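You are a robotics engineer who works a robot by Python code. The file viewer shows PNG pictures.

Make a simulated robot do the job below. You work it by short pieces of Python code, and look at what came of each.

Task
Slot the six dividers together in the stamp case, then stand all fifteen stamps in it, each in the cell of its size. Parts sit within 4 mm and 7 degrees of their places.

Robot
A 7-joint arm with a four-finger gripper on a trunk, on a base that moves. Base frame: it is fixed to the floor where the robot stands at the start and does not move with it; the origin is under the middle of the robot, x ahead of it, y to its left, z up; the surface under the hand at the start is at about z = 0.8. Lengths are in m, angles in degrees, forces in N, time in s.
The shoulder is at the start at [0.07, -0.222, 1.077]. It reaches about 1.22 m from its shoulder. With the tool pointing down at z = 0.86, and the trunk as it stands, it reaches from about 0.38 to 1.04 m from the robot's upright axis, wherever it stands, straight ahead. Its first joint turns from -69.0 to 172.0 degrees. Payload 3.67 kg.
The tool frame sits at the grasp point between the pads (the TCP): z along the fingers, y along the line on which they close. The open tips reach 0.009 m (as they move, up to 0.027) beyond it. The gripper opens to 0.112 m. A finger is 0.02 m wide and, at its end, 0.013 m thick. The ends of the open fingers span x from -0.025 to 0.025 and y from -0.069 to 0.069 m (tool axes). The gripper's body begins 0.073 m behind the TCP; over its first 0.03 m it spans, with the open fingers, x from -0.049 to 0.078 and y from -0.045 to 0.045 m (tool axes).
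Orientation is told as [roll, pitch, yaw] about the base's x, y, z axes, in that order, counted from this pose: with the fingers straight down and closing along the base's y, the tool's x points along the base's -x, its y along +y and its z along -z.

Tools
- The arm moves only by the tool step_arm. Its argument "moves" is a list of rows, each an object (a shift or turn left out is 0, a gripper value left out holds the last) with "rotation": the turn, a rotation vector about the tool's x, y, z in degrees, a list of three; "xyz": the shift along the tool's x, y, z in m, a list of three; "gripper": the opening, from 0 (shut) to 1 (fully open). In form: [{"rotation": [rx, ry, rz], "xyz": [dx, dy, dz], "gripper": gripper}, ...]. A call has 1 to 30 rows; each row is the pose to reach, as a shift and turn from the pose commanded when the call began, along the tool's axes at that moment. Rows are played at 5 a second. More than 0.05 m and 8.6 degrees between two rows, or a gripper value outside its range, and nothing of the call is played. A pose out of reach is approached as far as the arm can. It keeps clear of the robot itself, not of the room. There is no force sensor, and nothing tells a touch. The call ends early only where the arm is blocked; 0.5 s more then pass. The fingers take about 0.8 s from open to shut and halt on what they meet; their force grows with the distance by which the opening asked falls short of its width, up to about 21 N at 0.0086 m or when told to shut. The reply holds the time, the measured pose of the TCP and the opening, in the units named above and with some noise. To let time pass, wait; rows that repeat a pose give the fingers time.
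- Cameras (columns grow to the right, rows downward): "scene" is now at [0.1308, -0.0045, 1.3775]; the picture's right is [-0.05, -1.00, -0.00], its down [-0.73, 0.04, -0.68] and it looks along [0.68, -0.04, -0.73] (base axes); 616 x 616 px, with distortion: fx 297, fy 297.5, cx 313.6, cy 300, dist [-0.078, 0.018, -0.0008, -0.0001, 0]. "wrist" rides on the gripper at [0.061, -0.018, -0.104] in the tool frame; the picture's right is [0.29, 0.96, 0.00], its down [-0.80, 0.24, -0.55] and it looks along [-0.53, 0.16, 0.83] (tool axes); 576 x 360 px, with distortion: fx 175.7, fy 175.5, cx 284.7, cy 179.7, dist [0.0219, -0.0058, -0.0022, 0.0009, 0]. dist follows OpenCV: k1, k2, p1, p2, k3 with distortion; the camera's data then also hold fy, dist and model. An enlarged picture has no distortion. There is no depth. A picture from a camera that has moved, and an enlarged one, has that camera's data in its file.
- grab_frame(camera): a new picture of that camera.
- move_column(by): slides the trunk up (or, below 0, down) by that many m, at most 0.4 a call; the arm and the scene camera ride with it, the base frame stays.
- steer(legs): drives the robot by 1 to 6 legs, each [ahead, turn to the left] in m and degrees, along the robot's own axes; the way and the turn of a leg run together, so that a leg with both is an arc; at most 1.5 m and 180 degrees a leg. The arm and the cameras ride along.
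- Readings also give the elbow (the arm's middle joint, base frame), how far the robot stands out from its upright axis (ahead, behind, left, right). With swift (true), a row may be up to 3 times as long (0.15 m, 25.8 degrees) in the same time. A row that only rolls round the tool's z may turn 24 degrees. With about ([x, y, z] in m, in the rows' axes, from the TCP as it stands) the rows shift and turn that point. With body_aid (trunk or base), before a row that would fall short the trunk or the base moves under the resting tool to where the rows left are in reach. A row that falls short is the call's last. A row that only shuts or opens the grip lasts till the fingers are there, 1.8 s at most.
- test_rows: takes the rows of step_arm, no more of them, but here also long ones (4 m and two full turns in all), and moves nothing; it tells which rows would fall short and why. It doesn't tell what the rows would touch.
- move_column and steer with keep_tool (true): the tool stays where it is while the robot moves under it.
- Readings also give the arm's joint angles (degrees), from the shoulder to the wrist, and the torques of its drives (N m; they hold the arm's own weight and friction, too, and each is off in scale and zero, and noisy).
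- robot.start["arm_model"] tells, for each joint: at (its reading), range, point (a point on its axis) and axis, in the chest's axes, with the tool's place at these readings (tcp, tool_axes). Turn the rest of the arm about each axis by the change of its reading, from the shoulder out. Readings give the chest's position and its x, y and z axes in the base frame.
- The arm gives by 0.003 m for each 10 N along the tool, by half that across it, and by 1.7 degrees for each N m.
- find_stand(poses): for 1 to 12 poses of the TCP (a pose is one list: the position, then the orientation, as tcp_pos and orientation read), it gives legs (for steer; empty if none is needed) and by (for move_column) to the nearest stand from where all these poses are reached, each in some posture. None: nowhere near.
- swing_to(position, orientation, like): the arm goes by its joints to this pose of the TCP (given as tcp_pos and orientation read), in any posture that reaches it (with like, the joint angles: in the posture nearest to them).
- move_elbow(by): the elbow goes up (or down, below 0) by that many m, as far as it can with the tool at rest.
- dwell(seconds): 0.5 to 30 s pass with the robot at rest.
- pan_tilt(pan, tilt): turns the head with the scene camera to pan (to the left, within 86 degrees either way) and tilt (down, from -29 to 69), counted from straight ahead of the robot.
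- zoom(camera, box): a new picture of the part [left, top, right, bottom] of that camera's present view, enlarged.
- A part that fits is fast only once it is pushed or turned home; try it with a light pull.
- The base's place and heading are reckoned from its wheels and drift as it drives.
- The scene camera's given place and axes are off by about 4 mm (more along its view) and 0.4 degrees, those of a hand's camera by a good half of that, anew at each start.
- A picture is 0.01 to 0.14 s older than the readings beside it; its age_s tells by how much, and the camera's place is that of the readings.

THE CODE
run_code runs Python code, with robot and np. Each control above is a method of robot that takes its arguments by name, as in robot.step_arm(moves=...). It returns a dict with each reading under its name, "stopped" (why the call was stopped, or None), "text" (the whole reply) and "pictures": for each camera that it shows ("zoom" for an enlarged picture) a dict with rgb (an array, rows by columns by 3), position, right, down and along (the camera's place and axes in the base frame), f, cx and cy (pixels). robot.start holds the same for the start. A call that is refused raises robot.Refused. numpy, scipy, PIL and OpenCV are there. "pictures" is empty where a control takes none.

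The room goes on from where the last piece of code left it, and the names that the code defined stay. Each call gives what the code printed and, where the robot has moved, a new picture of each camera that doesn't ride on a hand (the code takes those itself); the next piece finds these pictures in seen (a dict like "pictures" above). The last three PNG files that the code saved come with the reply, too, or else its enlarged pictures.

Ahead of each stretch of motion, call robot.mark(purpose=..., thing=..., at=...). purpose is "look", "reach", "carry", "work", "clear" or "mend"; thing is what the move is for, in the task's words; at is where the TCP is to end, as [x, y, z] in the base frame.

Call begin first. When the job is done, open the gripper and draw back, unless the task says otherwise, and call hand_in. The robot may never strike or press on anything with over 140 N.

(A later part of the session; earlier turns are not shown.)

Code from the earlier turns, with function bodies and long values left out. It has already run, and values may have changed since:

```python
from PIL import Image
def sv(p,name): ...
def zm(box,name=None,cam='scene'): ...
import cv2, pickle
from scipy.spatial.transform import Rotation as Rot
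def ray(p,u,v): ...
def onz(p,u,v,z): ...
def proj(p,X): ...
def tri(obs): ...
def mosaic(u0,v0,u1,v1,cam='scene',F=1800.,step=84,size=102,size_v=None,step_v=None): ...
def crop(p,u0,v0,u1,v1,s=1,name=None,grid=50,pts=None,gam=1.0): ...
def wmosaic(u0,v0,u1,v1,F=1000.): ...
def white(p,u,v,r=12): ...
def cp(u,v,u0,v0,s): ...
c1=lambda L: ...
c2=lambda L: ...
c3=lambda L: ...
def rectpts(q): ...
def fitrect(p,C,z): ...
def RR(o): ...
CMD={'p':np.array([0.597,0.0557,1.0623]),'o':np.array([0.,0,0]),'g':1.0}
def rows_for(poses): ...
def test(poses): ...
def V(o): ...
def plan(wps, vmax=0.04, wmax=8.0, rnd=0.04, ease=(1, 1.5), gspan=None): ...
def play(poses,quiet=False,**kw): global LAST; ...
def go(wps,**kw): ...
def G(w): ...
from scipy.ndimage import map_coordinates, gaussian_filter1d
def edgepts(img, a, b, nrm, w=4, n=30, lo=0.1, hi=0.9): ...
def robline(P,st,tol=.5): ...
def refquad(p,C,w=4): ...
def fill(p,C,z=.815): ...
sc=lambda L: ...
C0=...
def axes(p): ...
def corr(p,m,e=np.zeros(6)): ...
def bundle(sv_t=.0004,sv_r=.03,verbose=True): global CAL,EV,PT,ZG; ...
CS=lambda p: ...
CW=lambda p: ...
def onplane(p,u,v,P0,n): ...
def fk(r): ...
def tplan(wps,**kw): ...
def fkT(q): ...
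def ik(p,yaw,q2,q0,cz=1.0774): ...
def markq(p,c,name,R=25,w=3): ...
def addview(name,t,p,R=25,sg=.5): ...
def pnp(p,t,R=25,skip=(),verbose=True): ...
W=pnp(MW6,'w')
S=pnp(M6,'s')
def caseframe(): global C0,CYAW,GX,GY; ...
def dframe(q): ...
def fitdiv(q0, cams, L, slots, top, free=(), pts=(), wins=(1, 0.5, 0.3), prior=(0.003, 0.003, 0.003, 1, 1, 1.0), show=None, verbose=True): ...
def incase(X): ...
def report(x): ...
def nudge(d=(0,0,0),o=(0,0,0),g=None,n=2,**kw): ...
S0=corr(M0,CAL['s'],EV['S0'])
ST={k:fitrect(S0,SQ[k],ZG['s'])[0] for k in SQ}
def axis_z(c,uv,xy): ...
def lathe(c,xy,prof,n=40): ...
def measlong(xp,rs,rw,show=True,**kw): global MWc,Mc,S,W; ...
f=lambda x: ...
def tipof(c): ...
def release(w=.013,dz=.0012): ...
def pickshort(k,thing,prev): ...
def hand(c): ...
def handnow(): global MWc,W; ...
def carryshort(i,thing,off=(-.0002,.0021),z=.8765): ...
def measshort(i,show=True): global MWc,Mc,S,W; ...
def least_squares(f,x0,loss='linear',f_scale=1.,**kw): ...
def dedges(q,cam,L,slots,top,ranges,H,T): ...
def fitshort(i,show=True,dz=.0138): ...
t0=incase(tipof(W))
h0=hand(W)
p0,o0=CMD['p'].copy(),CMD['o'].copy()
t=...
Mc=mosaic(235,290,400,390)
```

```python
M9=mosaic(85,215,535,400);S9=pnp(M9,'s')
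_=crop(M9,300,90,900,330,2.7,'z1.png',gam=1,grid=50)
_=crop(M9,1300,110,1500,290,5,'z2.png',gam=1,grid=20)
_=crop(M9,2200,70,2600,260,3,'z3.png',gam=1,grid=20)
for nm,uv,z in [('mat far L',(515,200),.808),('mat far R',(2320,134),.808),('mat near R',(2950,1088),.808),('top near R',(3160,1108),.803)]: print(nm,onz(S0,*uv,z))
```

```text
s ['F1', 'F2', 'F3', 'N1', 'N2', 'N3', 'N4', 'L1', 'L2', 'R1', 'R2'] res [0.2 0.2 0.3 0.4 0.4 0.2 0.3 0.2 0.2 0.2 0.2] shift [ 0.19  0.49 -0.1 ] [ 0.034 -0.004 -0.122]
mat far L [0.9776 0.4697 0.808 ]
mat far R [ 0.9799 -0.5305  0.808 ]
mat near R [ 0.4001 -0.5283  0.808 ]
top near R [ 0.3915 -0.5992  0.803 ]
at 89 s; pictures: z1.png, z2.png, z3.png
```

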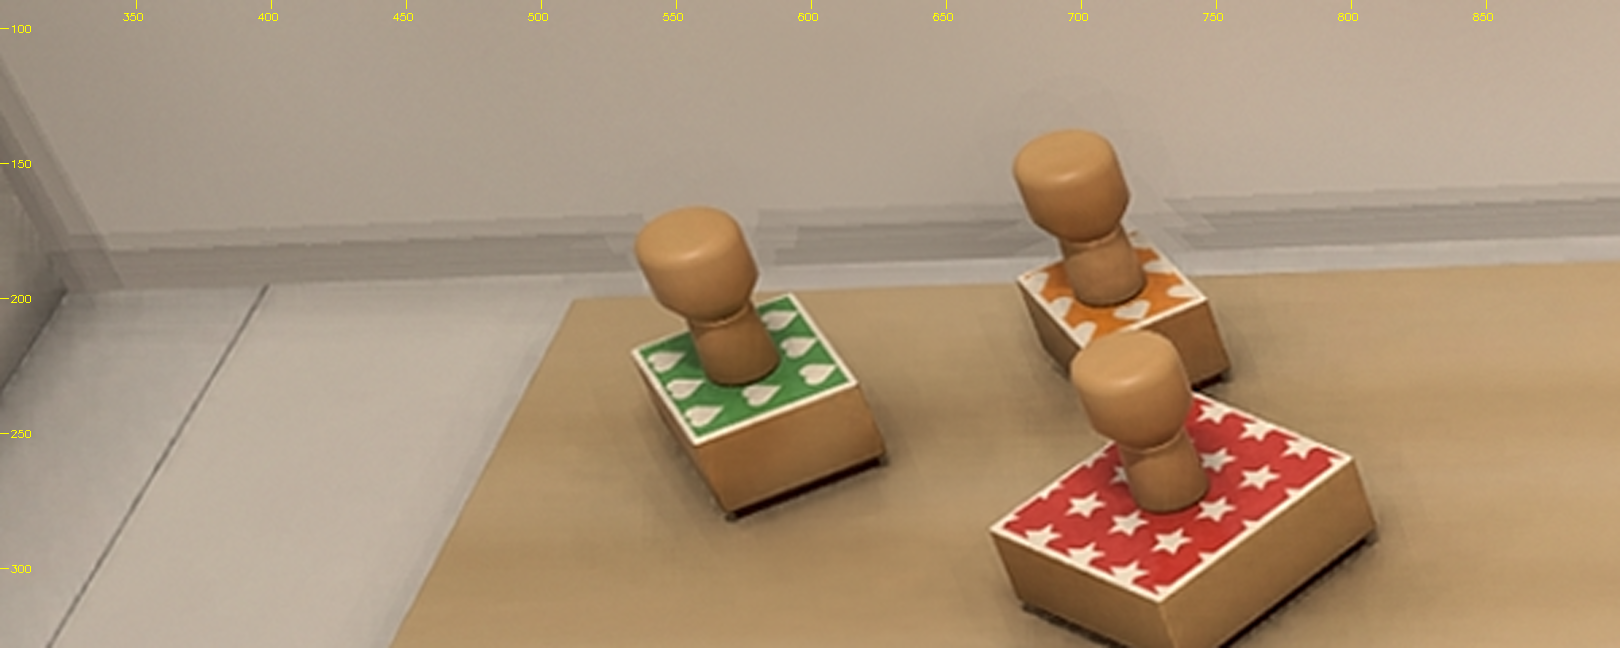

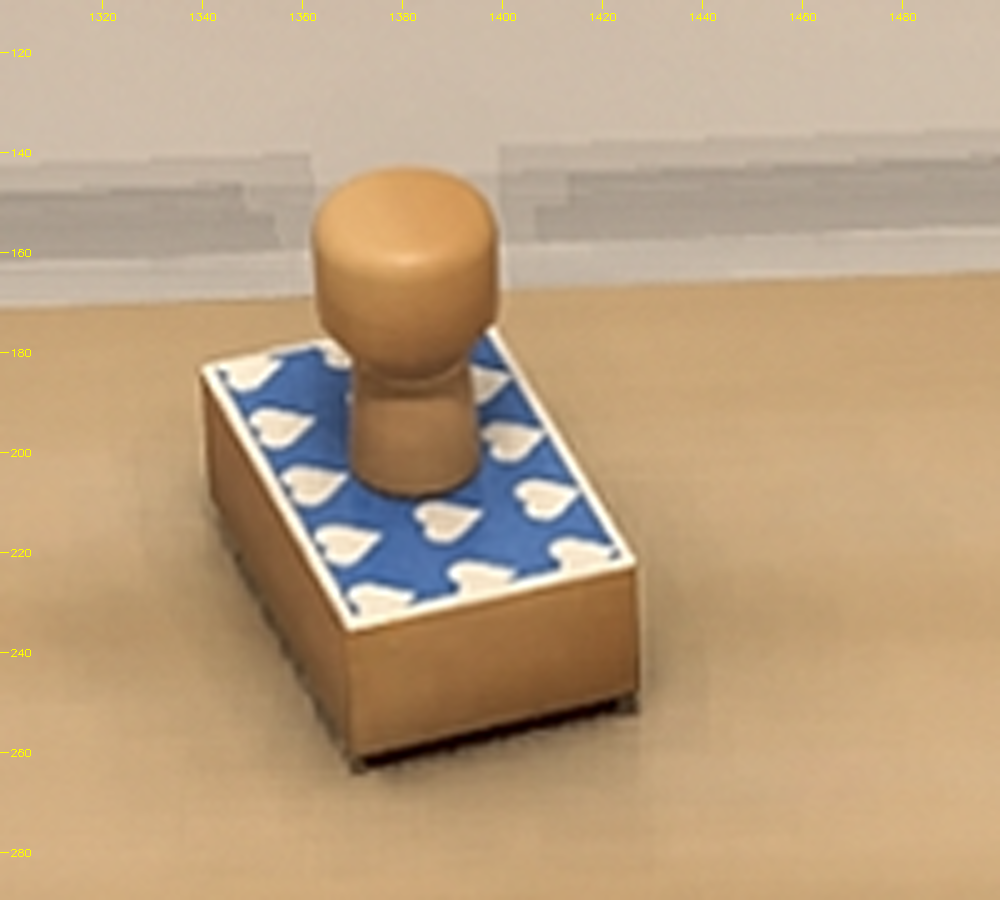

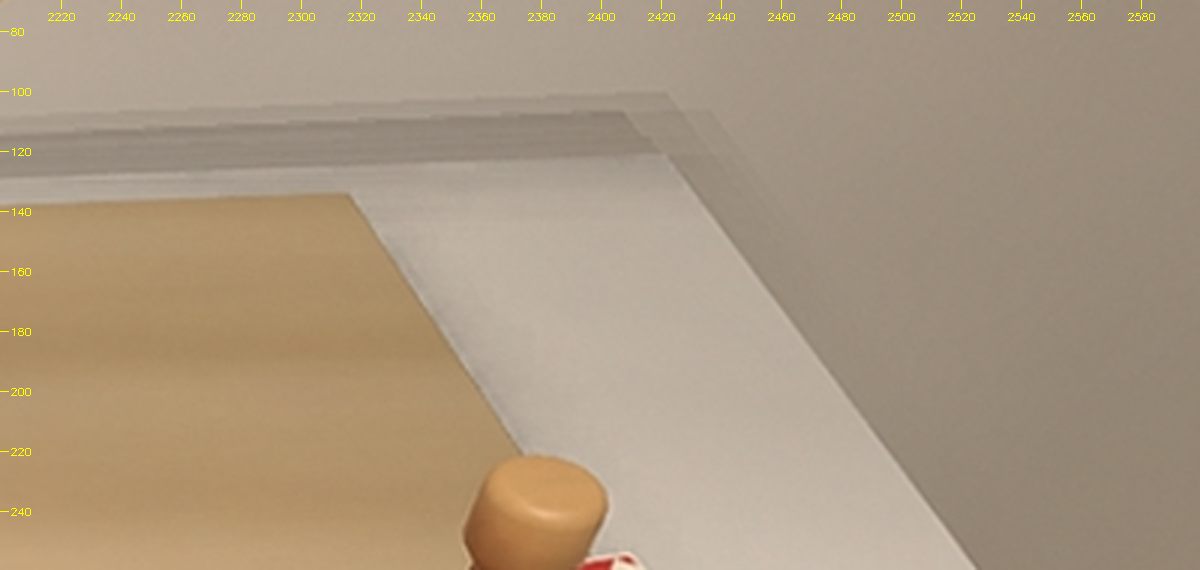

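```python
S9t=CS(M9)
ST['bh']=fitrect(S9t,list(refquad(M9,[cp(*q,1300,110,5) for q in [(202,368),(493,325),(636,563),(349,631)]],2.5)),ZG['s'])[0]
ST['oh']=fitrect(S9t,[cp(*q,300,90,2.7) for q in [(1017,280),(1138,234),(1207,298)]]+[None],ZG['s'])[0]
yb=np.r_[.1366+.00145,GY,-.1366-.00145];xb=np.r_[-.0725-.00145,GX[::-1],.0725+.00145]
CELL={}
for k,q in ST.items():
    best=[]
    for i in range(5):
        for j in range(3):
            wy=yb[i]-yb[i+1]-.0029;wx=xb[j+1]-xb[j]-.0029
            best.append((np.hypot(max(wx,wy)-.003-q[3],min(wx,wy)-.003-q[4]),i,j,wx,wy))
    best.sort();e,i,j,wx,wy=best[0];tg=90. if wy>wx else 0.
    CELL[k]=dict(i=i,j=j,c=np.array([(xb[j]+xb[j+1])/2,(yb[i]+yb[i+1])/2,0]),wx=wx,wy=wy,yaw=(q[2]-tg+90)%180-90,sx=wx-.0028,sy=wy-.0028)
    print(k,q,'cell',i,j,(np.array([wx,wy])*1e3).round(1),'err',round(e*1e3,1),'next',round(best[1][0]*1e3,1),'yaw',round(CELL[k]['yaw'],1))
print(len({(c['i'],c['j']) for c in CELL.values()}))
NAME={'gh':'green hearts','oh':'orange hearts','rs':'red stars','rd':'red dots','bd':'blue dots','ph':'purple hearts','pd':'purple dots','ps':'purple stars','gs':'green stars','rh':'red hearts','os':'orange stars','gd':'green dots','od':'orange dots','bs':'blue stars','bh':'blue hearts'}
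```

```text
gh [ 0.9236  0.4149 34.1644  0.0389  0.0315] cell 3 1 [34.1 40.2] err 1.7 next 7.4 yaw -55.8
rs [  0.8786   0.3231 -32.7201   0.0498   0.0441] cell 0 0 [46.6 52.5] err 0.7 next 7.8 yaw 57.3
rd [  0.8888   0.1478 -54.9105   0.0618   0.0564] cell 4 2 [58.5 64.6] err 0.9 next 9.3 yaw 35.1
bd [ 0.7079  0.3207 70.0518  0.0737  0.0556] cell 2 2 [58.5 76.2] err 0.5 next 12.1 yaw -19.9
ph [  0.7243   0.1857 -31.2935   0.0617   0.0317] cell 4 1 [34.1 64.6] err 0.6 next 8.3 yaw 58.7
pd [  0.6301   0.3215 -89.5936   0.0555   0.0257] cell 1 2 [58.5 28.2] err 0.5 next 8.2 yaw -89.6
ps [ 0.563   0.202  19.4236  0.0737  0.0434] cell 2 0 [46.6 76.2] err 0.5 next 12.1 yaw -70.6
gs [ 0.696  -0.2758 49.0611  0.0436  0.026 ] cell 1 0 [46.6 28.2] err 0.9 next 7.8 yaw 49.1
rh [  0.8217  -0.4836 -80.3397   0.0738   0.0323] cell 2 1 [34.1 76.2] err 1.3 next 11.3 yaw 9.7
os [ 0.7213 -0.437  -5.857   0.0624  0.0437] cell 4 0 [46.6 64.6] err 0.8 next 9.0 yaw 84.1
gd [ 0.5252 -0.4832 34.7625  0.0556  0.0499] cell 0 2 [58.5 52.5] err 0.5 next 8.2 yaw 34.8
od [ 0.4929 -0.4024 50.0416  0.0556  0.038 ] cell 3 2 [58.5 40.2] err 0.8 next 8.1 yaw 50.0
bs [ 0.9065 -0.1871 74.4749  0.0435  0.0386] cell 3 0 [46.6 40.2] err 1.4 next 7.8 yaw 74.5
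bh [ 0.9185 -0.0041 17.389   0.0497  0.0316] cell 0 1 [34.1 52.5] err 0.5 next 8.1 yaw -72.6
oh [ 0.945   0.3497 37.6556  0.0298  0.0252] cell 1 1 [34.1 28.2] err 1.3 next 9.5 yaw 37.7
15
at 89 s; pictures: none, as the robot has not moved
```

```python
OFF=np.array([.0005,.0015]);ZGR=.8657;GO=G(.034)
def hoverstamp(k,prev,w0,zt=.912,zh=.894,yaw=None):
    p0,o0=CMD['p'].copy(),CMD['o'].copy();xy=ST[k][:2]+OFF;yw=CELL[k]['yaw'] if yaw is None else yaw
    robot.mark(purpose='clear',thing=prev,at=[*p0[:2],zt])
    play([(p0,o0,G(w0))],quiet=True)
    robot.mark(purpose='reach',thing=NAME[k]+' stamp',at=[*xy,ZGR])
    return go([([*p0[:2],zt],o0*[0,0,1],G(w0)),([*xy,zt+.006],yw,GO),([*xy,zh],yw,GO)],rnd=.02)
r=hoverstamp('od','fourth short divider',.013)
MWc=wmosaic(120,0,480,250);W=CW(MWc)
_=crop(MWc,300,100,1900,1300,1,'z1.png',grid=100,pts=proj(W,np.c_[rectpts(ST['od']),[ZG['s']]*4]))
Mc=mosaic(235,290,400,390);sv(Mc,'z2.png')
```

```text
t 93.1 n 13 cmd [ 0.4934 -0.4009  0.894 ] [ 0.      0.     50.0416] tcp [0.4942, -0.4014, 0.8932] [0.0, -0.3, 50.1] w 0.0332 
  q [168.4, 64.9, 4.9, 133.6, -76.6, -67.7, -5.5] tau [16.19, -29.84, 16.14, -5.99, 0.15, 0.17, 0.2] chest [0.0006, -0.0009, 1.0751]
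at 93 s; pictures: scene, z1.png, z2.png
```

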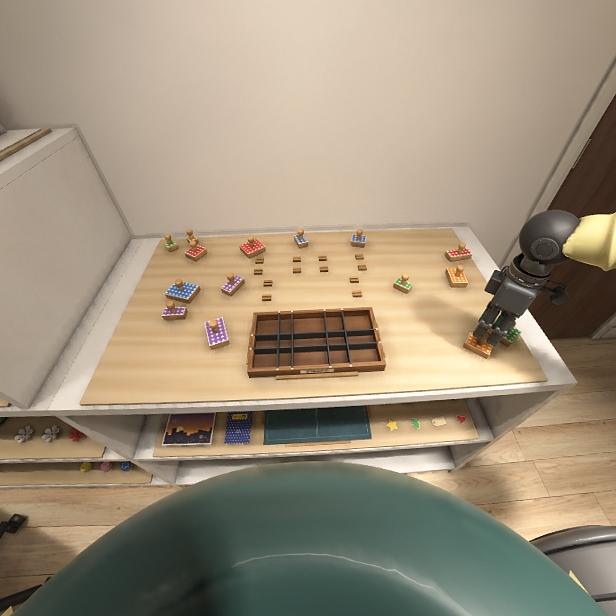

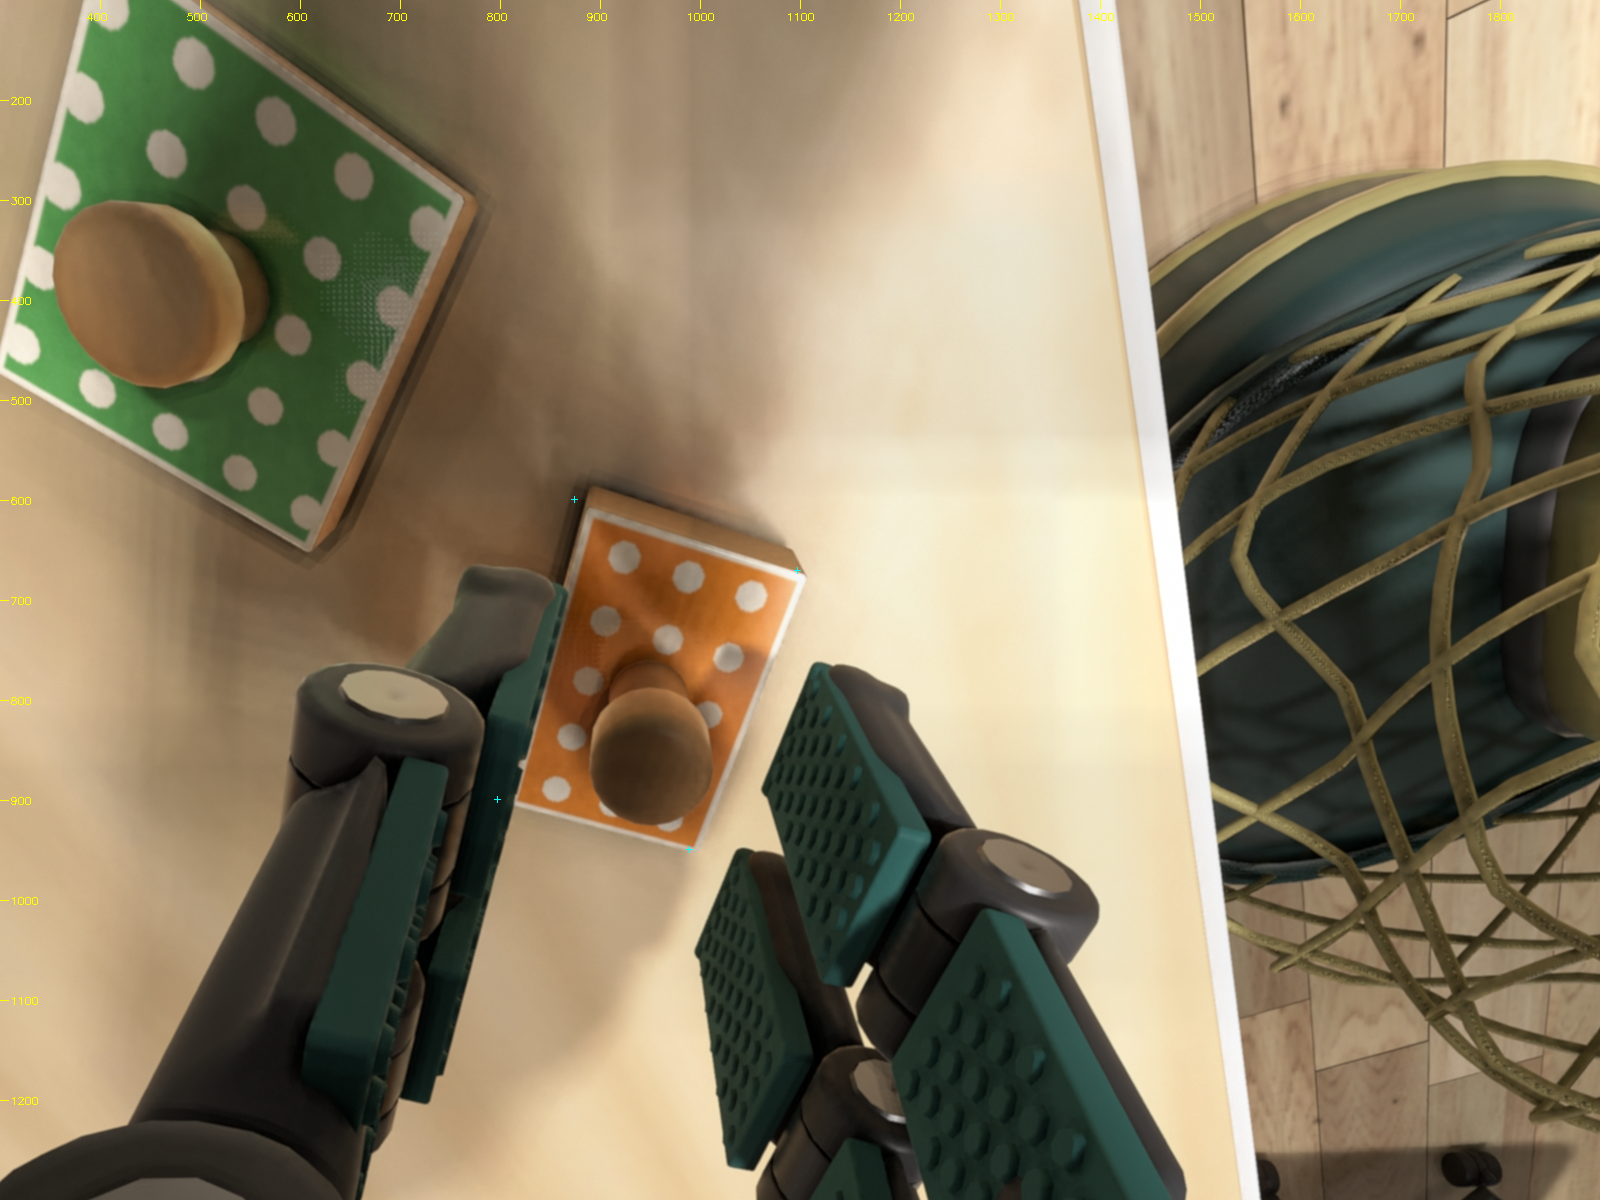

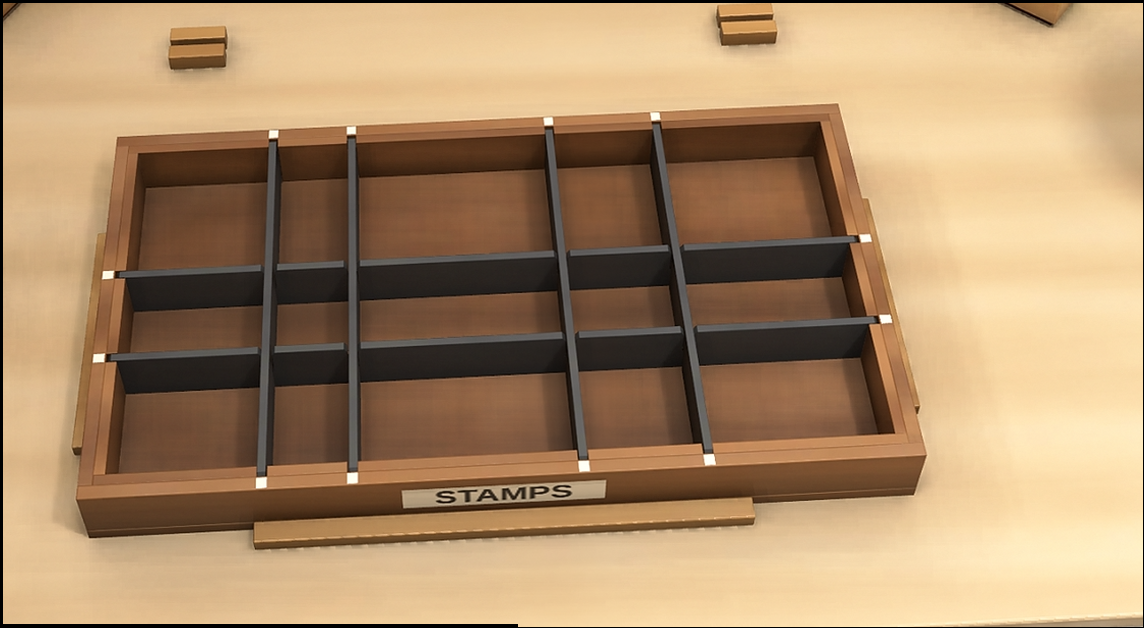

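```python
BW=.0008
def sframe(q): return np.array(q[:3]),Rot.from_euler('ZYX',[q[3],q[4],q[5]],degrees=True).as_matrix()
def sides(sx,sy,ins=0):
    a,b=sx/2-ins,sy/2-ins
    return [(np.array(p+[0.]),np.array(q+[0.]),np.array(n+[0.])) for p,q,n in [([-a,-b],[-a,b],[-1,0]),([a,-b],[a,b],[1,0]),([-a,-b],[a,-b],[0,-1]),([-a,b],[a,b],[0,1])]]
def samp(img,P): return map_coordinates(img,[P[...,1],P[...,0]],order=1,mode='constant')
def wimg(c):
    if '_W' not in c:
        f=c['rgb'].astype(np.float32);c['_W']=f.min(2);c['_N']=f.min(2)/(f.max(2)+1)
    return c['_W']
def coarse(q,sx,sy,cams,rng=.005,ang=4,step=.0004):
    t=np.linspace(.04,.96,16);E=sides(sx,sy,BW/2)
    L=np.vstack([a+np.outer(t,b-a) for a,b,n in E]);N=np.vstack([np.tile(n,(16,1)) for a,b,n in E])
    g=np.arange(-rng,rng+1e-9,step);D=np.array([[x,y,0] for x in g for y in g]);best=(-1e9,)
    for da in np.arange(-ang,ang+.01,1.):
        qq=np.array(q,float);qq[3]+=da;o,R=sframe(qq);sc_=0
        for c in cams:
            im=wimg(c);v=[samp(im,proj(c,(o+D[:,None]+((L+N*s)@R.T)[None]).reshape(-1,3))).reshape(len(D),-1) for s in(0,.001,-.001)]
            sc_=sc_+np.clip(np.minimum(v[0]-v[1]+8,v[0]-v[2]),0,45).mean(1)
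        j=sc_.argmax()
        if sc_[j]>best[0]: best=(sc_[j],np.r_[o+D[j],qq[3:]])
    return best[1],best[0]
def fitstamp(q0,sx,sy,cams,prior=(.004,.004,.0003,4,.1,.1),rng=.005,ang=4,show=None,verbose=True):
    x0=np.array(q0,float);x,score=coarse(x0,sx,sy,cams,rng,ang)
    for wmm in(.0006,.00045):
        Mz=[];o,R=sframe(x)
        for ci,c in enumerate(cams):
            im=wimg(c)
            for ins,sg in((0,1),(BW,-1)):
                for ei,(a,b,n) in enumerate(sides(sx,sy,ins)):
                    A,B=proj(c,o+np.array([a,b])@R.T);ln=np.linalg.norm(B-A);d=(B-A)/ln;nn=np.array([-d[1],d[0]])
                    m=(a+b)/2;k=nn@(proj(c,o+R@(m+n*.001))[0]-proj(c,o+R@m)[0]);nn=nn*np.sign(k)*sg;k=abs(k)
                    P,st=edgepts(im,A,B,nn,max(1.5,wmm*1000*k),n=int(np.clip(ln/5,6,30)),lo=.04,hi=.96)
                    Q=P-nn*k*.4;wv=samp(im,Q)
                    ok=(st>6)&(samp(c['_N'],Q)>.68)&(wv>80)&(wv-samp(im,P+nn*k*(1.8*(sg<0)-0)-nn*k*1.8*(sg>0))>20)
                    if ok.sum()>1: Mz.append((ci,ins,ei,P[ok]))
        def f(x,det=False):
            o,R=sframe(x);out=[]
            for ci,ins,ei,P in Mz:
                a,b,n=sides(sx,sy,ins)[ei];A,B=proj(cams[ci],o+np.array([a,b])@R.T);d=(B-A)/np.linalg.norm(B-A)
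                out.append((P-A)@np.array([-d[1],d[0]])/(1. if cams[ci]['position'][2]<1.25 else .5))
            if det: return out
            return np.r_[np.concatenate(out),(x-x0)/np.array(prior)]
        r=least_squares(f,x,x_scale=np.r_[[.001]*3,[.3]*3],loss='cauchy',f_scale=1.5);x=r.x
    sd=np.sqrt(np.diag(np.linalg.pinv(r.jac.T@r.jac)))
    if verbose: print('stamp',x,'score',round(score,1),'sd',sd[:4],[(m[0],m[2],len(e),round(float(np.median(e)),1)) for m,e in zip(Mz,f(x,True)) if len(e)>3])
    if show:
        ims=[];o,R=sframe(x)
        for ci,c in enumerate(cams):
            Cn=proj(c,o+np.array([[i*sx/2,j*sy/2,h] for i in(-1,1) for j in(-1,1) for h in(0,-.02)])@R.T)
            lo=np.maximum(Cn.min(0)-45,0).astype(int);hi=(Cn.max(0)+45).astype(int);k=520/(hi-lo).max()
            P=[m[3] for m in Mz if m[0]==ci]
            im=crop(c,lo[0],lo[1],hi[0],hi[1],k,grid=0,gam=.7)
            for u,v in (np.vstack(P) if P else []): cv2.circle(im,(int((u-lo[0]+.5)*k),int((v-lo[1]+.5)*k)),1,(0,255,255),-1)
            for u,v in Cn: cv2.drawMarker(im,(int((u-lo[0]+.5)*k),int((v-lo[1]+.5)*k)),(255,0,255),cv2.MARKER_CROSS,9,1)
            z=np.zeros((522,522,3),np.uint8);z[:im.shape[0],:im.shape[1]]=im[:522,:522];ims.append(z)
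        Image.fromarray(np.hstack(ims)).save(show)
    return x,sd
def seestamp(k,show='z1.png'):
    global MWc,W
    MWc=wmosaic(200,60,400,220);W=CW(MWc);c=CELL[k]
    x,sd=fitstamp([*ST[k][:2],ZG['s'],c['yaw'],0,0],c['sx'],c['sy'],[W],prior=(.004,.004,.0007,4,.1,.1),show=show)
    d=x[:2]-tipof(W)[:2];print(k,'vs scene',(x[:2]-ST[k][:2])*1e3,round(x[3]-c['yaw'],2),'from tip',d*1e3,'tip z',tipof(W)[2],'hand',hand(W));return x,d
x,d=seestamp('od')
```

```text
stamp [ 0.4918 -0.4     0.8265 50.2428 -0.04   -0.0108] score 34.6 sd [0.     0.0001 0.0001 0.0723] [(0, 0, 30, -1.9), (0, 1, 30, 0.5), (0, 2, 13, 1.5), (0, 3, 24, -0.6), (0, 0, 30, 0.9), (0, 1, 30, -0.4), (0, 2, 17, -0.6), (0, 3, 30, 1.0)]
od vs scene [-1.1372  2.3992] 0.2 from tip [-0.6326  4.021 ] tip z 0.8694136908537589 hand [ 0.0812 -0.1494 50.0656]
at 93 s; pictures: z1.png
```

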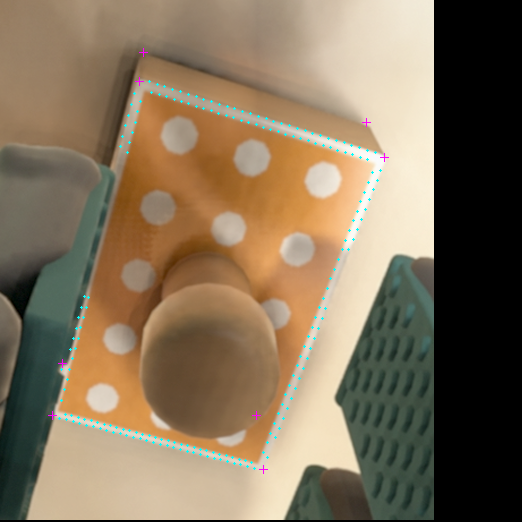

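```python
for k in('pd','ps','ph','rd'):
    P=np.array([PT[f's_{k}{i}'] for i in range(4)]);print(k,[round(np.linalg.norm(P[i]-P[i-1])*1e3,2) for i in range(4)],CELL[k]['sx'],CELL[k]['sy'])
for BW in(.001,.0012):
    x,d=seestamp('od')
    Wb=CW(wmosaic(120,0,300,130));c=CELL['gd']
    fitstamp([*(ST['gd'][:2]+x[:2]-ST['od'][:2]),ZG['s'],c['yaw'],0,0],c['sx'],c['sy'],[Wb],prior=(.004,.004,.0007,4,.1,.1))
```

```text
pd [np.float64(25.57), np.float64(55.55), np.float64(25.62), np.float64(55.56)] 0.05569147861325268 0.0253610802315672
ps [np.float64(73.63), np.float64(43.49), np.float64(73.6), np.float64(43.55)] 0.04376532600376777 0.07342131447056197
ph [np.float64(31.81), np.float64(61.7), np.float64(31.78), np.float64(61.68)] 0.031343195382979534 0.06177508636038388
rd [np.float64(56.49), np.float64(61.9), np.float64(56.48), np.float64(61.87)] 0.05569147861325268 0.06177508636038388
stamp [ 0.4917 -0.4003  0.8273 50.1317 -0.0083  0.0014] score 37.7 sd [0.     0.0001 0.0001 0.0666] [(0, 0, 30, -1.1), (0, 1, 30, 0.2), (0, 2, 16, -1.3), (0, 3, 24, -0.4), (0, 0, 30, 1.0), (0, 1, 30, -0.2), (0, 2, 15, -0.2), (0, 3, 30, 0.5)]
od vs scene [-1.2476  2.0781] 0.09 from tip [-0.743   3.6999] tip z 0.8694136908537589 hand [ 0.0812 -0.1494 50.0656]
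stamp [ 0.5241 -0.4817  0.8275 34.7025  0.0582  0.0351] score 34.9 sd [0.     0.     0.0001 0.0543] [(0, 0, 30, -1.0), (0, 1, 30, 0.5), (0, 2, 17, 0.5), (0, 3, 17, -0.8), (0, 0, 30, 1.4), (0, 1, 30, -0.7), (0, 2, 15, -0.5), (0, 3, 15, 1.5)]
stamp [ 0.4916 -0.4006  0.8281 50.0717  0.0821  0.0323] score 39.7 sd [0.     0.     0.0001 0.0616] [(0, 0, 30, -0.5), (0, 1, 30, -0.3), (0, 2, 15, -1.4), (0, 3, 24, -0.0), (0, 0, 30, 0.6), (0, 1, 30, 0.1), (0, 2, 15, 0.2), (0, 3, 30, -0.2)]
od vs scene [-1.3383  1.7819] 0.03 from tip [-0.8336  3.4037] tip z 0.8694136908537589 hand [ 0.0812 -0.1494 50.0656]
stamp [ 0.524  -0.4816  0.8281 34.685   0.0397  0.0496] score 35.0 sd [0.     0.     0.0001 0.0447] [(0, 0, 30, -0.3), (0, 1, 30, -0.1), (0, 2, 17, -0.2), (0, 3, 18, -0.4), (0, 0, 29, 0.4), (0, 1, 30, -0.1), (0, 2, 16, 0.5), (0, 3, 15, 0.6)]
at 93 s; pictures: z1.png
```

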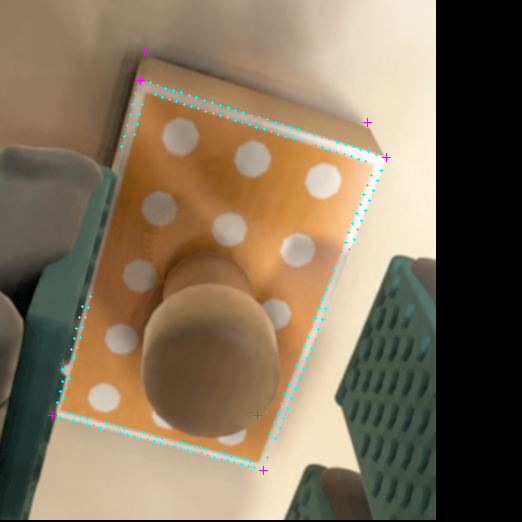

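```python
BW=.0012
def grip(k,x,d):
    p0,o0=CMD['p'].copy(),CMD['o'].copy();dz=x[2]+.0138-tipof(W)[2];yw=o0[2]+(x[3]-hand(W)[2])
    tg=p0+[d[0],d[1],dz];robot.mark(purpose='reach',thing=NAME[k]+' stamp',at=list(tg))
    ps=plan([(p0+[d[0],d[1],dz*.45],yw,GO),(tg,yw,GO)],vmax=.02,rnd=.006,ease=(.5,1));ps.append((tg,V(yw),0))
    return play(ps)
r=grip('od',x,d)
MWc=wmosaic(200,60,400,220);W=CW(MWc);sv(MWc,'z1.png')
Mc=mosaic(430,290,530,390);sv(Mc,'z2.png')
c=CELL['od'];x2,_=fitstamp(x,c['sx'],c['sy'],[W],show='z3.png');print((x2[:3]-tipof(W))*1e3,x2[3]-hand(W)[2])
```

```text
t 94.5 n 4 cmd [ 0.4926 -0.3975  0.8665] [ 0.      0.     50.0476] tcp [0.4938, -0.398, 0.8668] [0.0, -0.1, 50.2] w 0.0156 
  q [164.6, 64.9, 5.3, 134.1, -79.5, -65.2, -3.8] tau [16.9, -30.54, 15.76, -5.38, 0.06, 0.1, 0.11] chest [0.0006, -0.0009, 1.0754]
stamp [ 0.4931 -0.3985  0.8282 49.8664  0.0742  0.033 ] score 14.2 sd [0.0001 0.0001 0.0002 0.2069] [(0, 0, 20, -0.6), (0, 0, 14, 0.8)]
[  0.6028   1.2692 -13.5838] -0.25503824222855087
at 95 s; pictures: scene, z1.png, z2.png, z3.png
```

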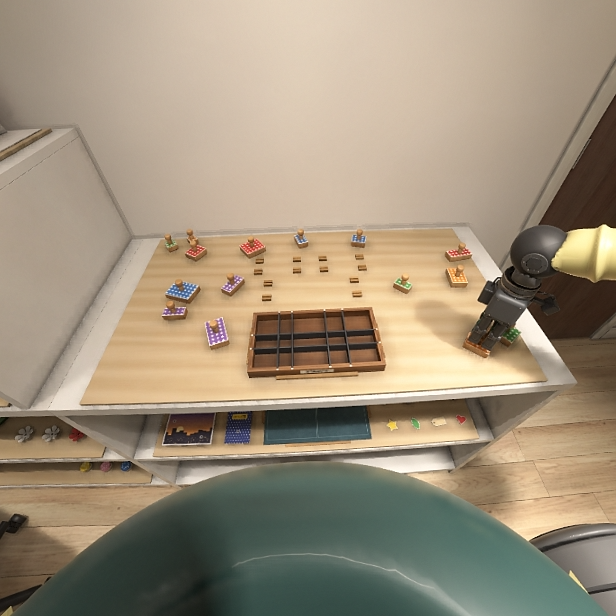

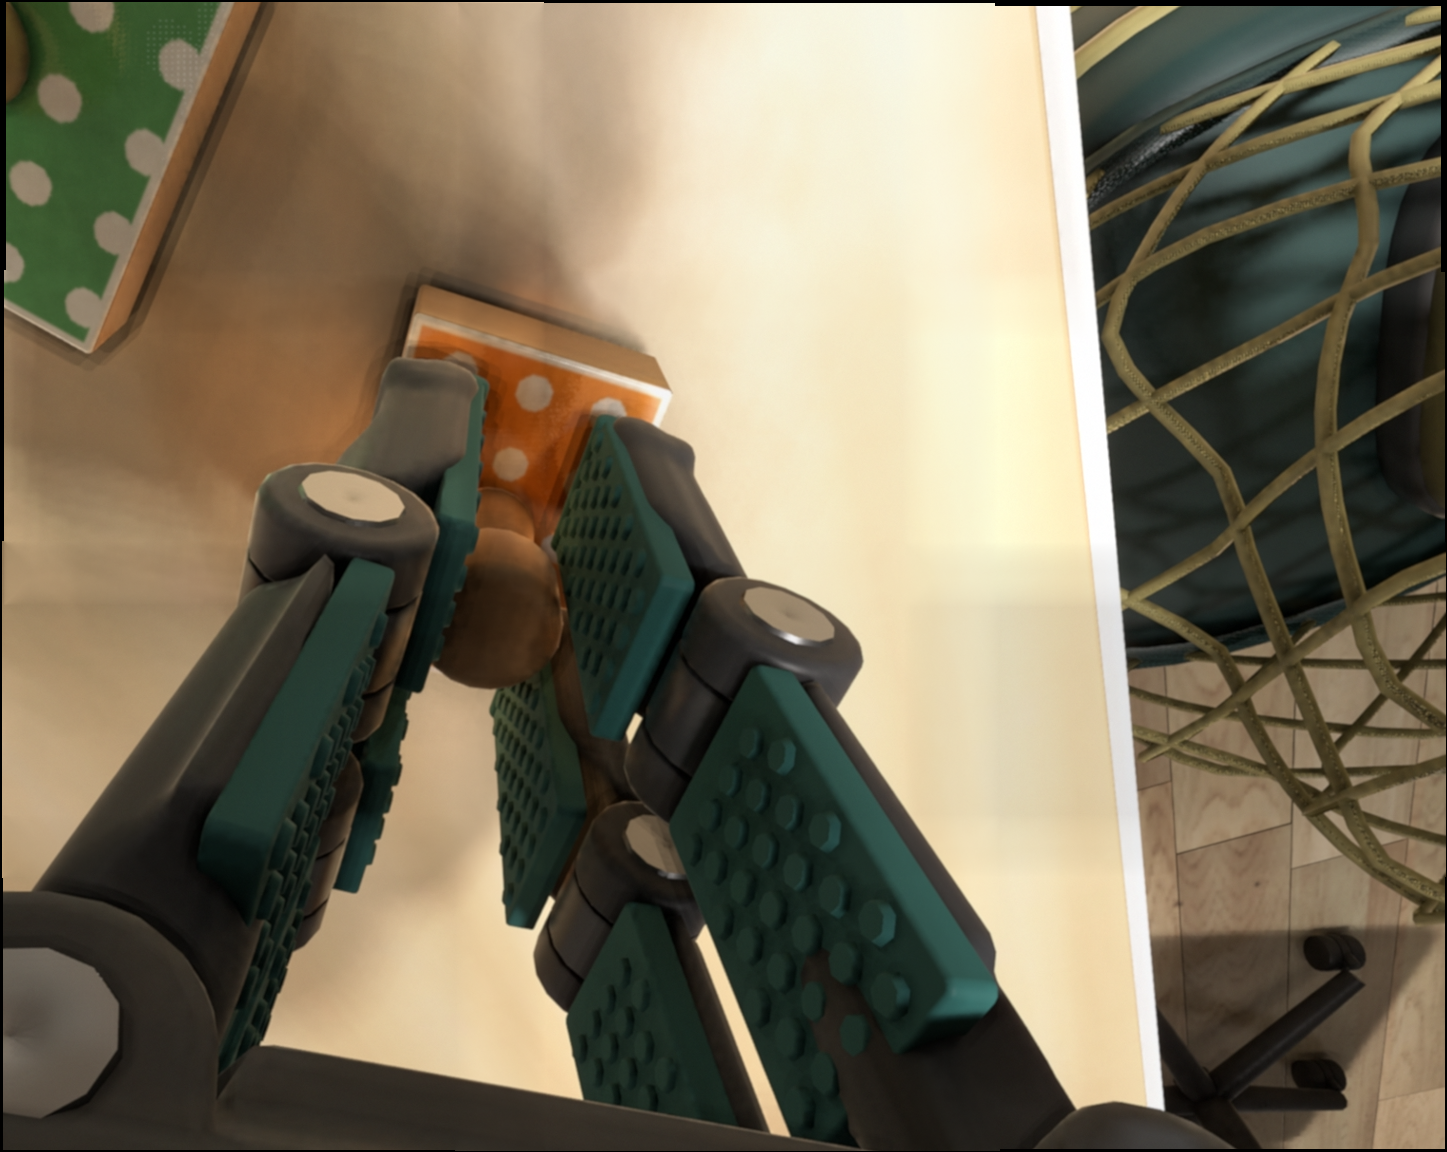

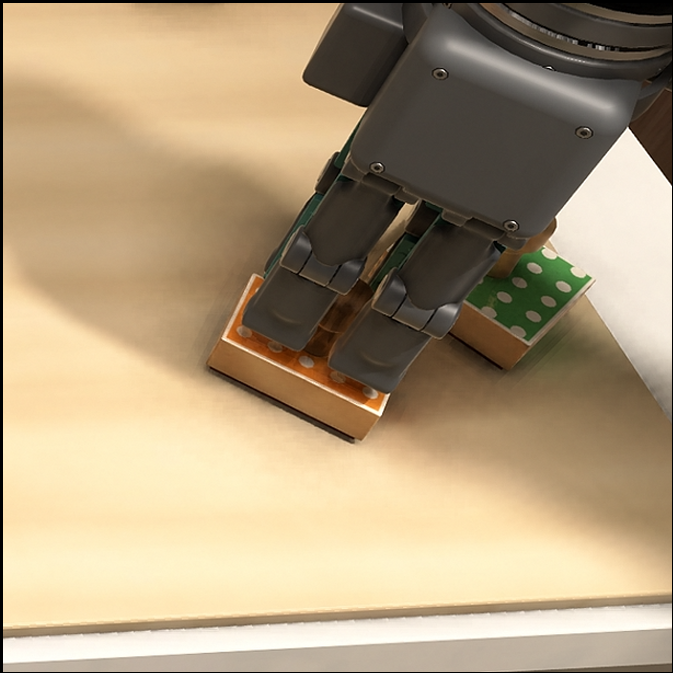

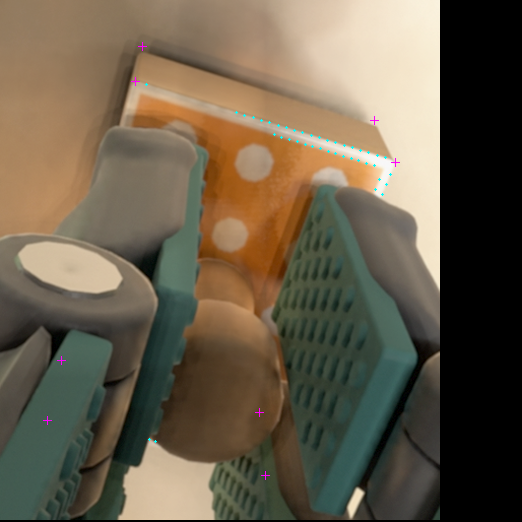

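```python
import inspect
def fitstamp(q0,sx,sy,cams,prior=(.004,.004,.0003,4,.1,.1),rng=.005,ang=4,show=None,verbose=True):
    x0=np.array(q0,float);x,score=coarse(x0,sx,sy,cams,rng,ang)
    for wmm in(.0007,.0005,.0005):
        Mz=[];o,R=sframe(x)
        for ci,c in enumerate(cams):
            im=wimg(c)
            for ins,sg in((0,1),(BW,-1)):
                for ei,(a,b,n) in enumerate(sides(sx,sy,ins)):
                    A,B=proj(c,o+np.array([a,b])@R.T);ln=np.linalg.norm(B-A);d=(B-A)/ln;nn=np.array([-d[1],d[0]])
                    m=(a+b)/2;k=nn@(proj(c,o+R@(m+n*.001))[0]-proj(c,o+R@m)[0]);nn=nn*np.sign(k)*sg;k=abs(k)
                    P,st=edgepts(im,A,B,nn,max(1.5,wmm*1000*k),n=int(np.clip(ln/4,8,40)),lo=.02,hi=.98)
                    Q=P-nn*k*.55;wv=samp(im,Q)
                    ok=(st>4)&(samp(c['_N'],Q)>.55)&(wv>65)&(wv-samp(im,Q-nn*sg*k*1.4)>20)&(wv-samp(im,Q+nn*sg*k*1.4)>(15 if sg>0 else -40))
                    if ok.sum()>1: Mz.append((ci,ins,ei,P[ok]))
        def f(x,det=False):
            o,R=sframe(x);out=[]
            for ci,ins,ei,P in Mz:
                a,b,n=sides(sx,sy,ins)[ei];A,B=proj(cams[ci],o+np.array([a,b])@R.T);d=(B-A)/np.linalg.norm(B-A)
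                out.append((P-A)@np.array([-d[1],d[0]])/(1. if cams[ci]['position'][2]<1.25 else .5))
            if det: return out
            return np.r_[np.concatenate(out),(x-x0)/np.array(prior)]
        r=least_squares(f,x,x_scale=np.r_[[.001]*3,[.3]*3],loss='cauchy',f_scale=1.5);x=r.x
    sd=np.sqrt(np.diag(np.linalg.pinv(r.jac.T@r.jac)))
    if verbose: print('stamp',x,'score',round(score,1),'sd',sd,[(m[0],m[2],len(e),round(float(np.median(e)),1)) for m,e in zip(Mz,f(x,True)) if len(e)>2])
    if show:
        ims=[];o,R=sframe(x)
        for ci,c in enumerate(cams):
            Cn=proj(c,o+np.array([[i*sx/2,j*sy/2,h] for i in(-1,1) for j in(-1,1) for h in(0,-.018)])@R.T)
            lo=np.maximum(Cn.min(0)-45,0).astype(int);hi=(Cn.max(0)+45).astype(int);k=620/(hi-lo).max()
            P=[m[3] for m in Mz if m[0]==ci]
            im=crop(c,lo[0],lo[1],hi[0],hi[1],k,grid=0,gam=.7)
            for u,v in (np.vstack(P) if P else []): cv2.circle(im,(int((u-lo[0]+.5)*k),int((v-lo[1]+.5)*k)),1,(0,255,255),-1)
            for u,v in Cn: cv2.drawMarker(im,(int((u-lo[0]+.5)*k),int((v-lo[1]+.5)*k)),(255,0,255),cv2.MARKER_CROSS,9,1)
            z=np.zeros((622,622,3),np.uint8);z[:im.shape[0],:im.shape[1]]=im[:622,:622];ims.append(z)
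        Image.fromarray(np.hstack(ims)).save(show)
    return x,sd
def cellpos(k): return C0+Rot.from_euler('z',CYAW,degrees=True).apply(CELL[k]['c'])
SEAT=np.array([.0012,.0003]);COFF=np.array([.0007,.0022])
def carrystamp(k,dyaw=0.,zt=.934,zh=.898,via=None):
    p0,o0=CMD['p'].copy(),CMD['o'].copy();xy=cellpos(k)[:2]+COFF-SEAT
    robot.mark(purpose='carry',thing=NAME[k]+' stamp',at=[*xy,.871])
    return go([([*p0[:2],zt],o0,0),([*xy,zt],CYAW-dyaw,0),([*xy,zh],CYAW-dyaw,0)],rnd=.018,vmax=.035,ease=(1.5,1.5))
def overcell(k,show='z1.png',rng=.003):
    global MWc,Mc,W,S
    MWc=wmosaic(0,0,576,250);Mc=mosaic(235,290,400,390);W=pnp(MWc,'w');S=pnp(Mc,'s');c=CELL[k];t=tipof(W);h=hand(W)
    Rh=Rot.from_euler('z',h[2],degrees=True)
    x,sd=fitstamp([*(t+Rh.apply([*SEAT,-.0137])),CYAW,h[1],h[0]],c['sx'],c['sy'],[W,S],prior=(.0015,.0015,.0007,3,1,1),rng=rng,show=show)
    o,R=sframe(x);e=incase(o+R@[0,0,-.02])-c['c']
    print(k,'bottom off cell mm',(e*1e3).round(2),'yaw',round(x[3]-CYAW,2),'tilt',x[4:].round(1),'seat',((o-t)*1e3).round(2),'hand',h.round(2));return x,e
r=carrystamp('od',zt=.92)
x,e=overcell('od');sv(Mc,'z2.png')
```

```text
t 98.0 n 15 cmd [ 0.5722 -0.076   0.898 ] [0.     0.     0.0937] tcp [0.5729, -0.075, 0.8972] [-0.1, 0.3, 0.3] w 0.0156 
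  q [141.9, 20.1, 34.7, 125.2, -54.9, -44.6, 64.7] tau [34.23, -1.26, 11.98, -9.9, 0.04, 0.16, 0.12] chest [0.0003, -0.0004, 1.0764]
w ['F1', 'F2', 'N1', 'N2', 'L1', 'L2', 'R1', 'R2'] res [0.1 0.2 0.1 0.1 0.1 0.1 0.1 0. ] shift [-0.62  0.28  0.99] [ 0.084  0.027 -0.213]
s ['F1', 'F2', 'F3', 'N1', 'N2', 'N3', 'N4', 'L1', 'L2', 'R1', 'R2'] res [0.4 0.3 0.2 0.1 0.1 0.3 0.4 0.1 0.1 0.2 0.3] shift [-0.11  0.39  0.23] [ 0.05  -0.007 -0.144]
stamp [ 0.5719 -0.0778  0.862   0.1726 -0.7789 -0.0384] score 30.4 sd [0.     0.0001 0.0001 0.1477 0.1729 0.3162] [(0, 0, 38, -1.0), (0, 2, 4, 1.8), (0, 3, 4, -0.8), (0, 0, 40, 1.3), (0, 1, 5, -0.0), (0, 2, 4, 0.0), (0, 3, 6, -0.2), (1, 0, 25, -0.6), (1, 2, 5, 0.9), (1, 3, 7, -1.0), (1, 0, 23, 0.4), (1, 2, 5, 0.6), (1, 3, 5, -0.1)]
od bottom off cell mm [-0.46  0.1   6.22] yaw 0.08 tilt [-0.8 -0. ] seat [  1.15   0.27 -12.76] hand [-0.07  0.22  0.08]
at 98 s; pictures: scene, z1.png, z2.png
```

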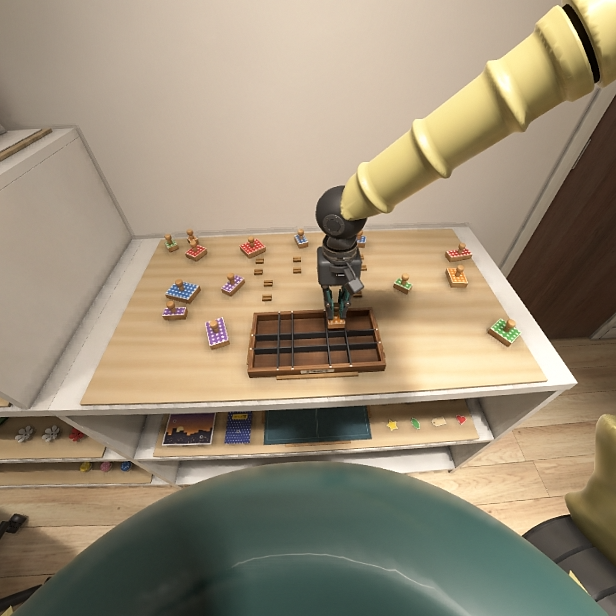

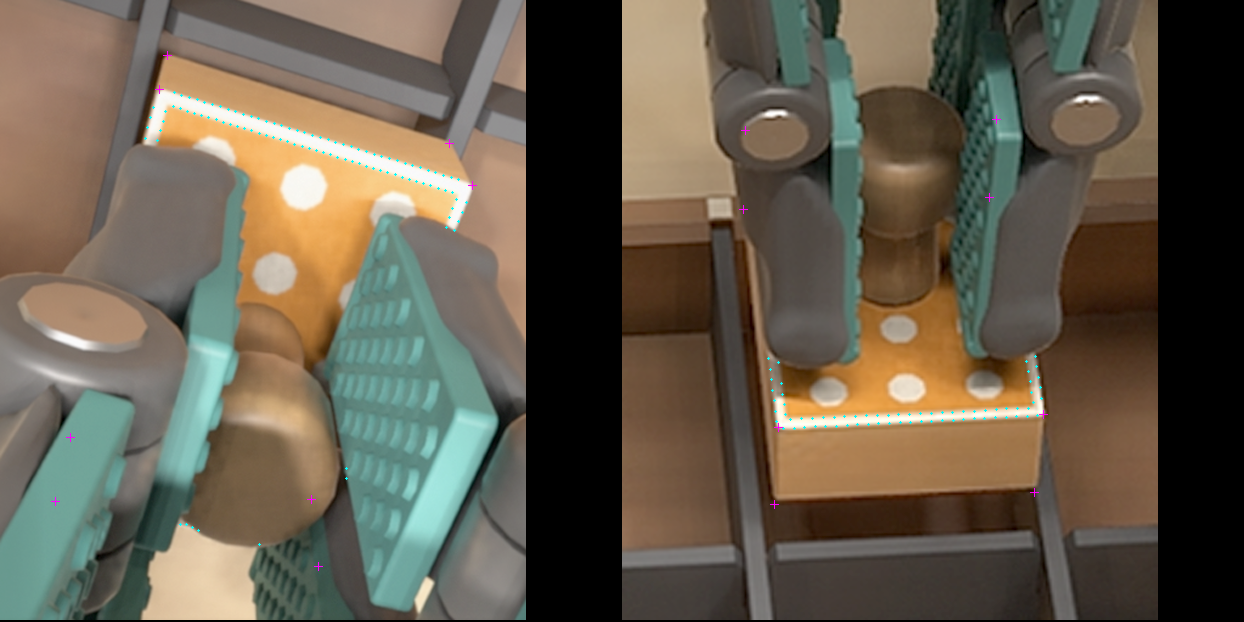

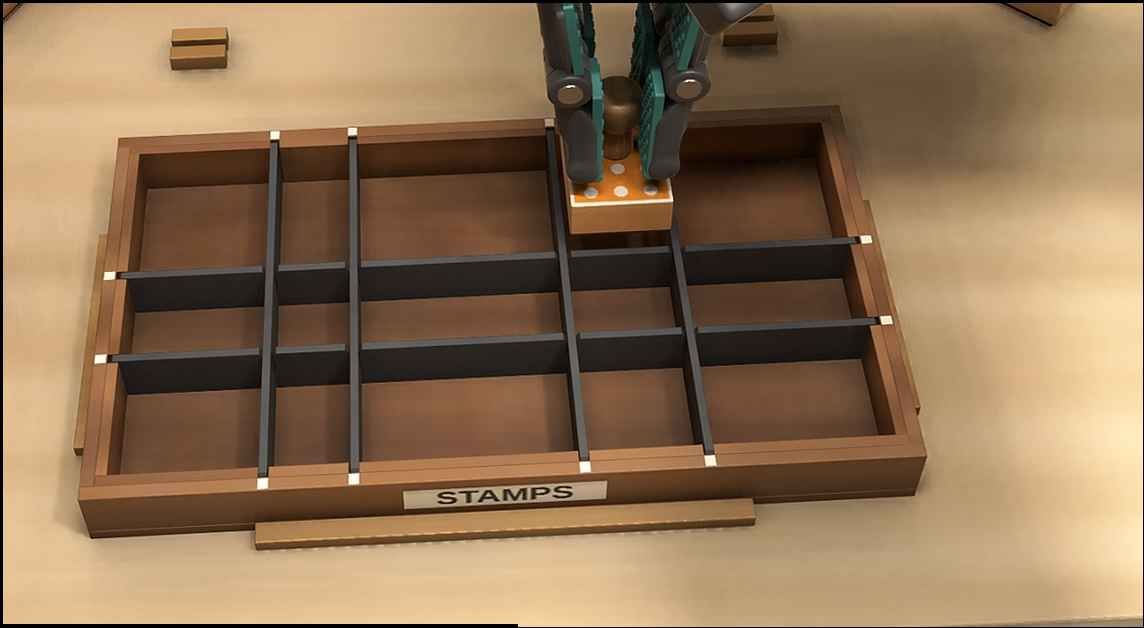

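```python
def overcell(k,show='z1.png',rng=.003):
    global MWc,Mc,W,S
    MWc=wmosaic(0,0,576,250);Mc=mosaic(235,290,400,390);W=pnp(MWc,'w');S=pnp(Mc,'s');c=CELL[k];t=tipof(W);h=hand(W)
    Rh=Rot.from_euler('z',h[2],degrees=True)
    x,sd=fitstamp([*(t+Rh.apply([*SEAT,-.0135])),CYAW,h[1],h[0]],c['sx'],c['sy'],[W,S],prior=(.0015,.0015,.0007,3,.12,.3),rng=rng,show=show)
    o,R=sframe(x);e=incase(o+R@[0,0,-.02])-c['c']
    print(k,'bottom off cell mm',(e*1e3).round(2),'yaw',round(x[3]-CYAW,2),'tilt',x[4:].round(1),'seat',((o-t)*1e3).round(2),'hand',h.round(2));return x,e
def lower(k,x,e):
    p0,o0=CMD['p'].copy(),CMD['o'].copy();d=-Rot.from_euler('z',CYAW,degrees=True).apply([e[0],e[1],0])*.85
    o1=o0-[0,0,(x[3]-CYAW) if abs(x[3]-CYAW)>.25 else 0];D=e[2]+.0222+.0003;t0=incase(tipof(W))[2]
    robot.mark(purpose='carry',thing=NAME[k]+' stamp',at=list(p0+d-[0,0,D]))
    zs=[min(.002,max(e[2]-.002,0)),e[2]+.001,e[2]+.006,e[2]+.013,D-.003,D]
    r=play([(p0+d-[0,0,z],o1,0) for z in zs])
    t=handnow();left=e[2]+.0222-(t0-t[2]);print('above the floor mm',round(left*1e3,2));return left
x,e=overcell('od');left=lower('od',x,e)
Mc=mosaic(235,290,400,390);sv(Mc,'z2.png')
```

```text
w ['F1', 'F2', 'N1', 'N2', 'L1', 'L2', 'R1', 'R2'] res [0.1 0.2 0.1 0.1 0.1 0.1 0.1 0. ] shift [-0.62  0.27  0.99] [ 0.085  0.027 -0.213]
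s ['F1', 'F2', 'F3', 'N1', 'N2', 'N3', 'N4', 'L1', 'L2', 'R1', 'R2'] res [0.4 0.3 0.2 0.1 0.1 0.3 0.4 0.1 0.1 0.2 0.3] shift [-0.11  0.39  0.22] [ 0.05  -0.007 -0.144]
stamp [ 0.5719 -0.0778  0.8616  0.1673  0.1583 -0.0622] score 30.5 sd [0.     0.0001 0.0001 0.141  0.1089 0.233 ] [(0, 0, 38, -1.0), (0, 2, 4, 1.8), (0, 3, 4, -0.9), (0, 0, 40, 1.3), (0, 1, 3, 0.7), (0, 2, 4, 0.0), (0, 3, 4, -0.3), (1, 0, 25, -0.7), (1, 2, 5, 1.0), (1, 3, 7, -1.0), (1, 0, 23, 0.4), (1, 2, 5, 0.6), (1, 3, 5, -0.1)]
od bottom off cell mm [-0.79  0.09  5.78] yaw 0.07 tilt [ 0.2 -0.1] seat [  1.15   0.27 -13.19] hand [-0.07  0.22  0.07]
t 99.7 n 6 cmd [ 0.5728 -0.0761  0.8697] [0.     0.     0.0937] tcp [0.5735, -0.076, 0.8702] [-0.2, 0.1, 0.3] w 0.0156 
  q [139.8, 18.5, 33.2, 125.4, -57.4, -41.6, 66.5] tau [32.76, -1.59, 12.12, -9.96, 0.27, 0.28, 0.09] chest [-0.0005, 0.0008, 1.0775]
w ['F1', 'F2', 'N2', 'L1', 'R1', 'R2'] res [0.1 0.2 0.1 0.2 0.1 0. ] shift [ 1.01 -0.59  0.15] [ 0.041 -0.001 -0.11 ]
tip [ 42.0914 -50.1733  11.0108] hand [-0.1034  0.1272  0.132 ]
above the floor mm 0.02
at 100 s; pictures: scene, z1.png, z2.png
```

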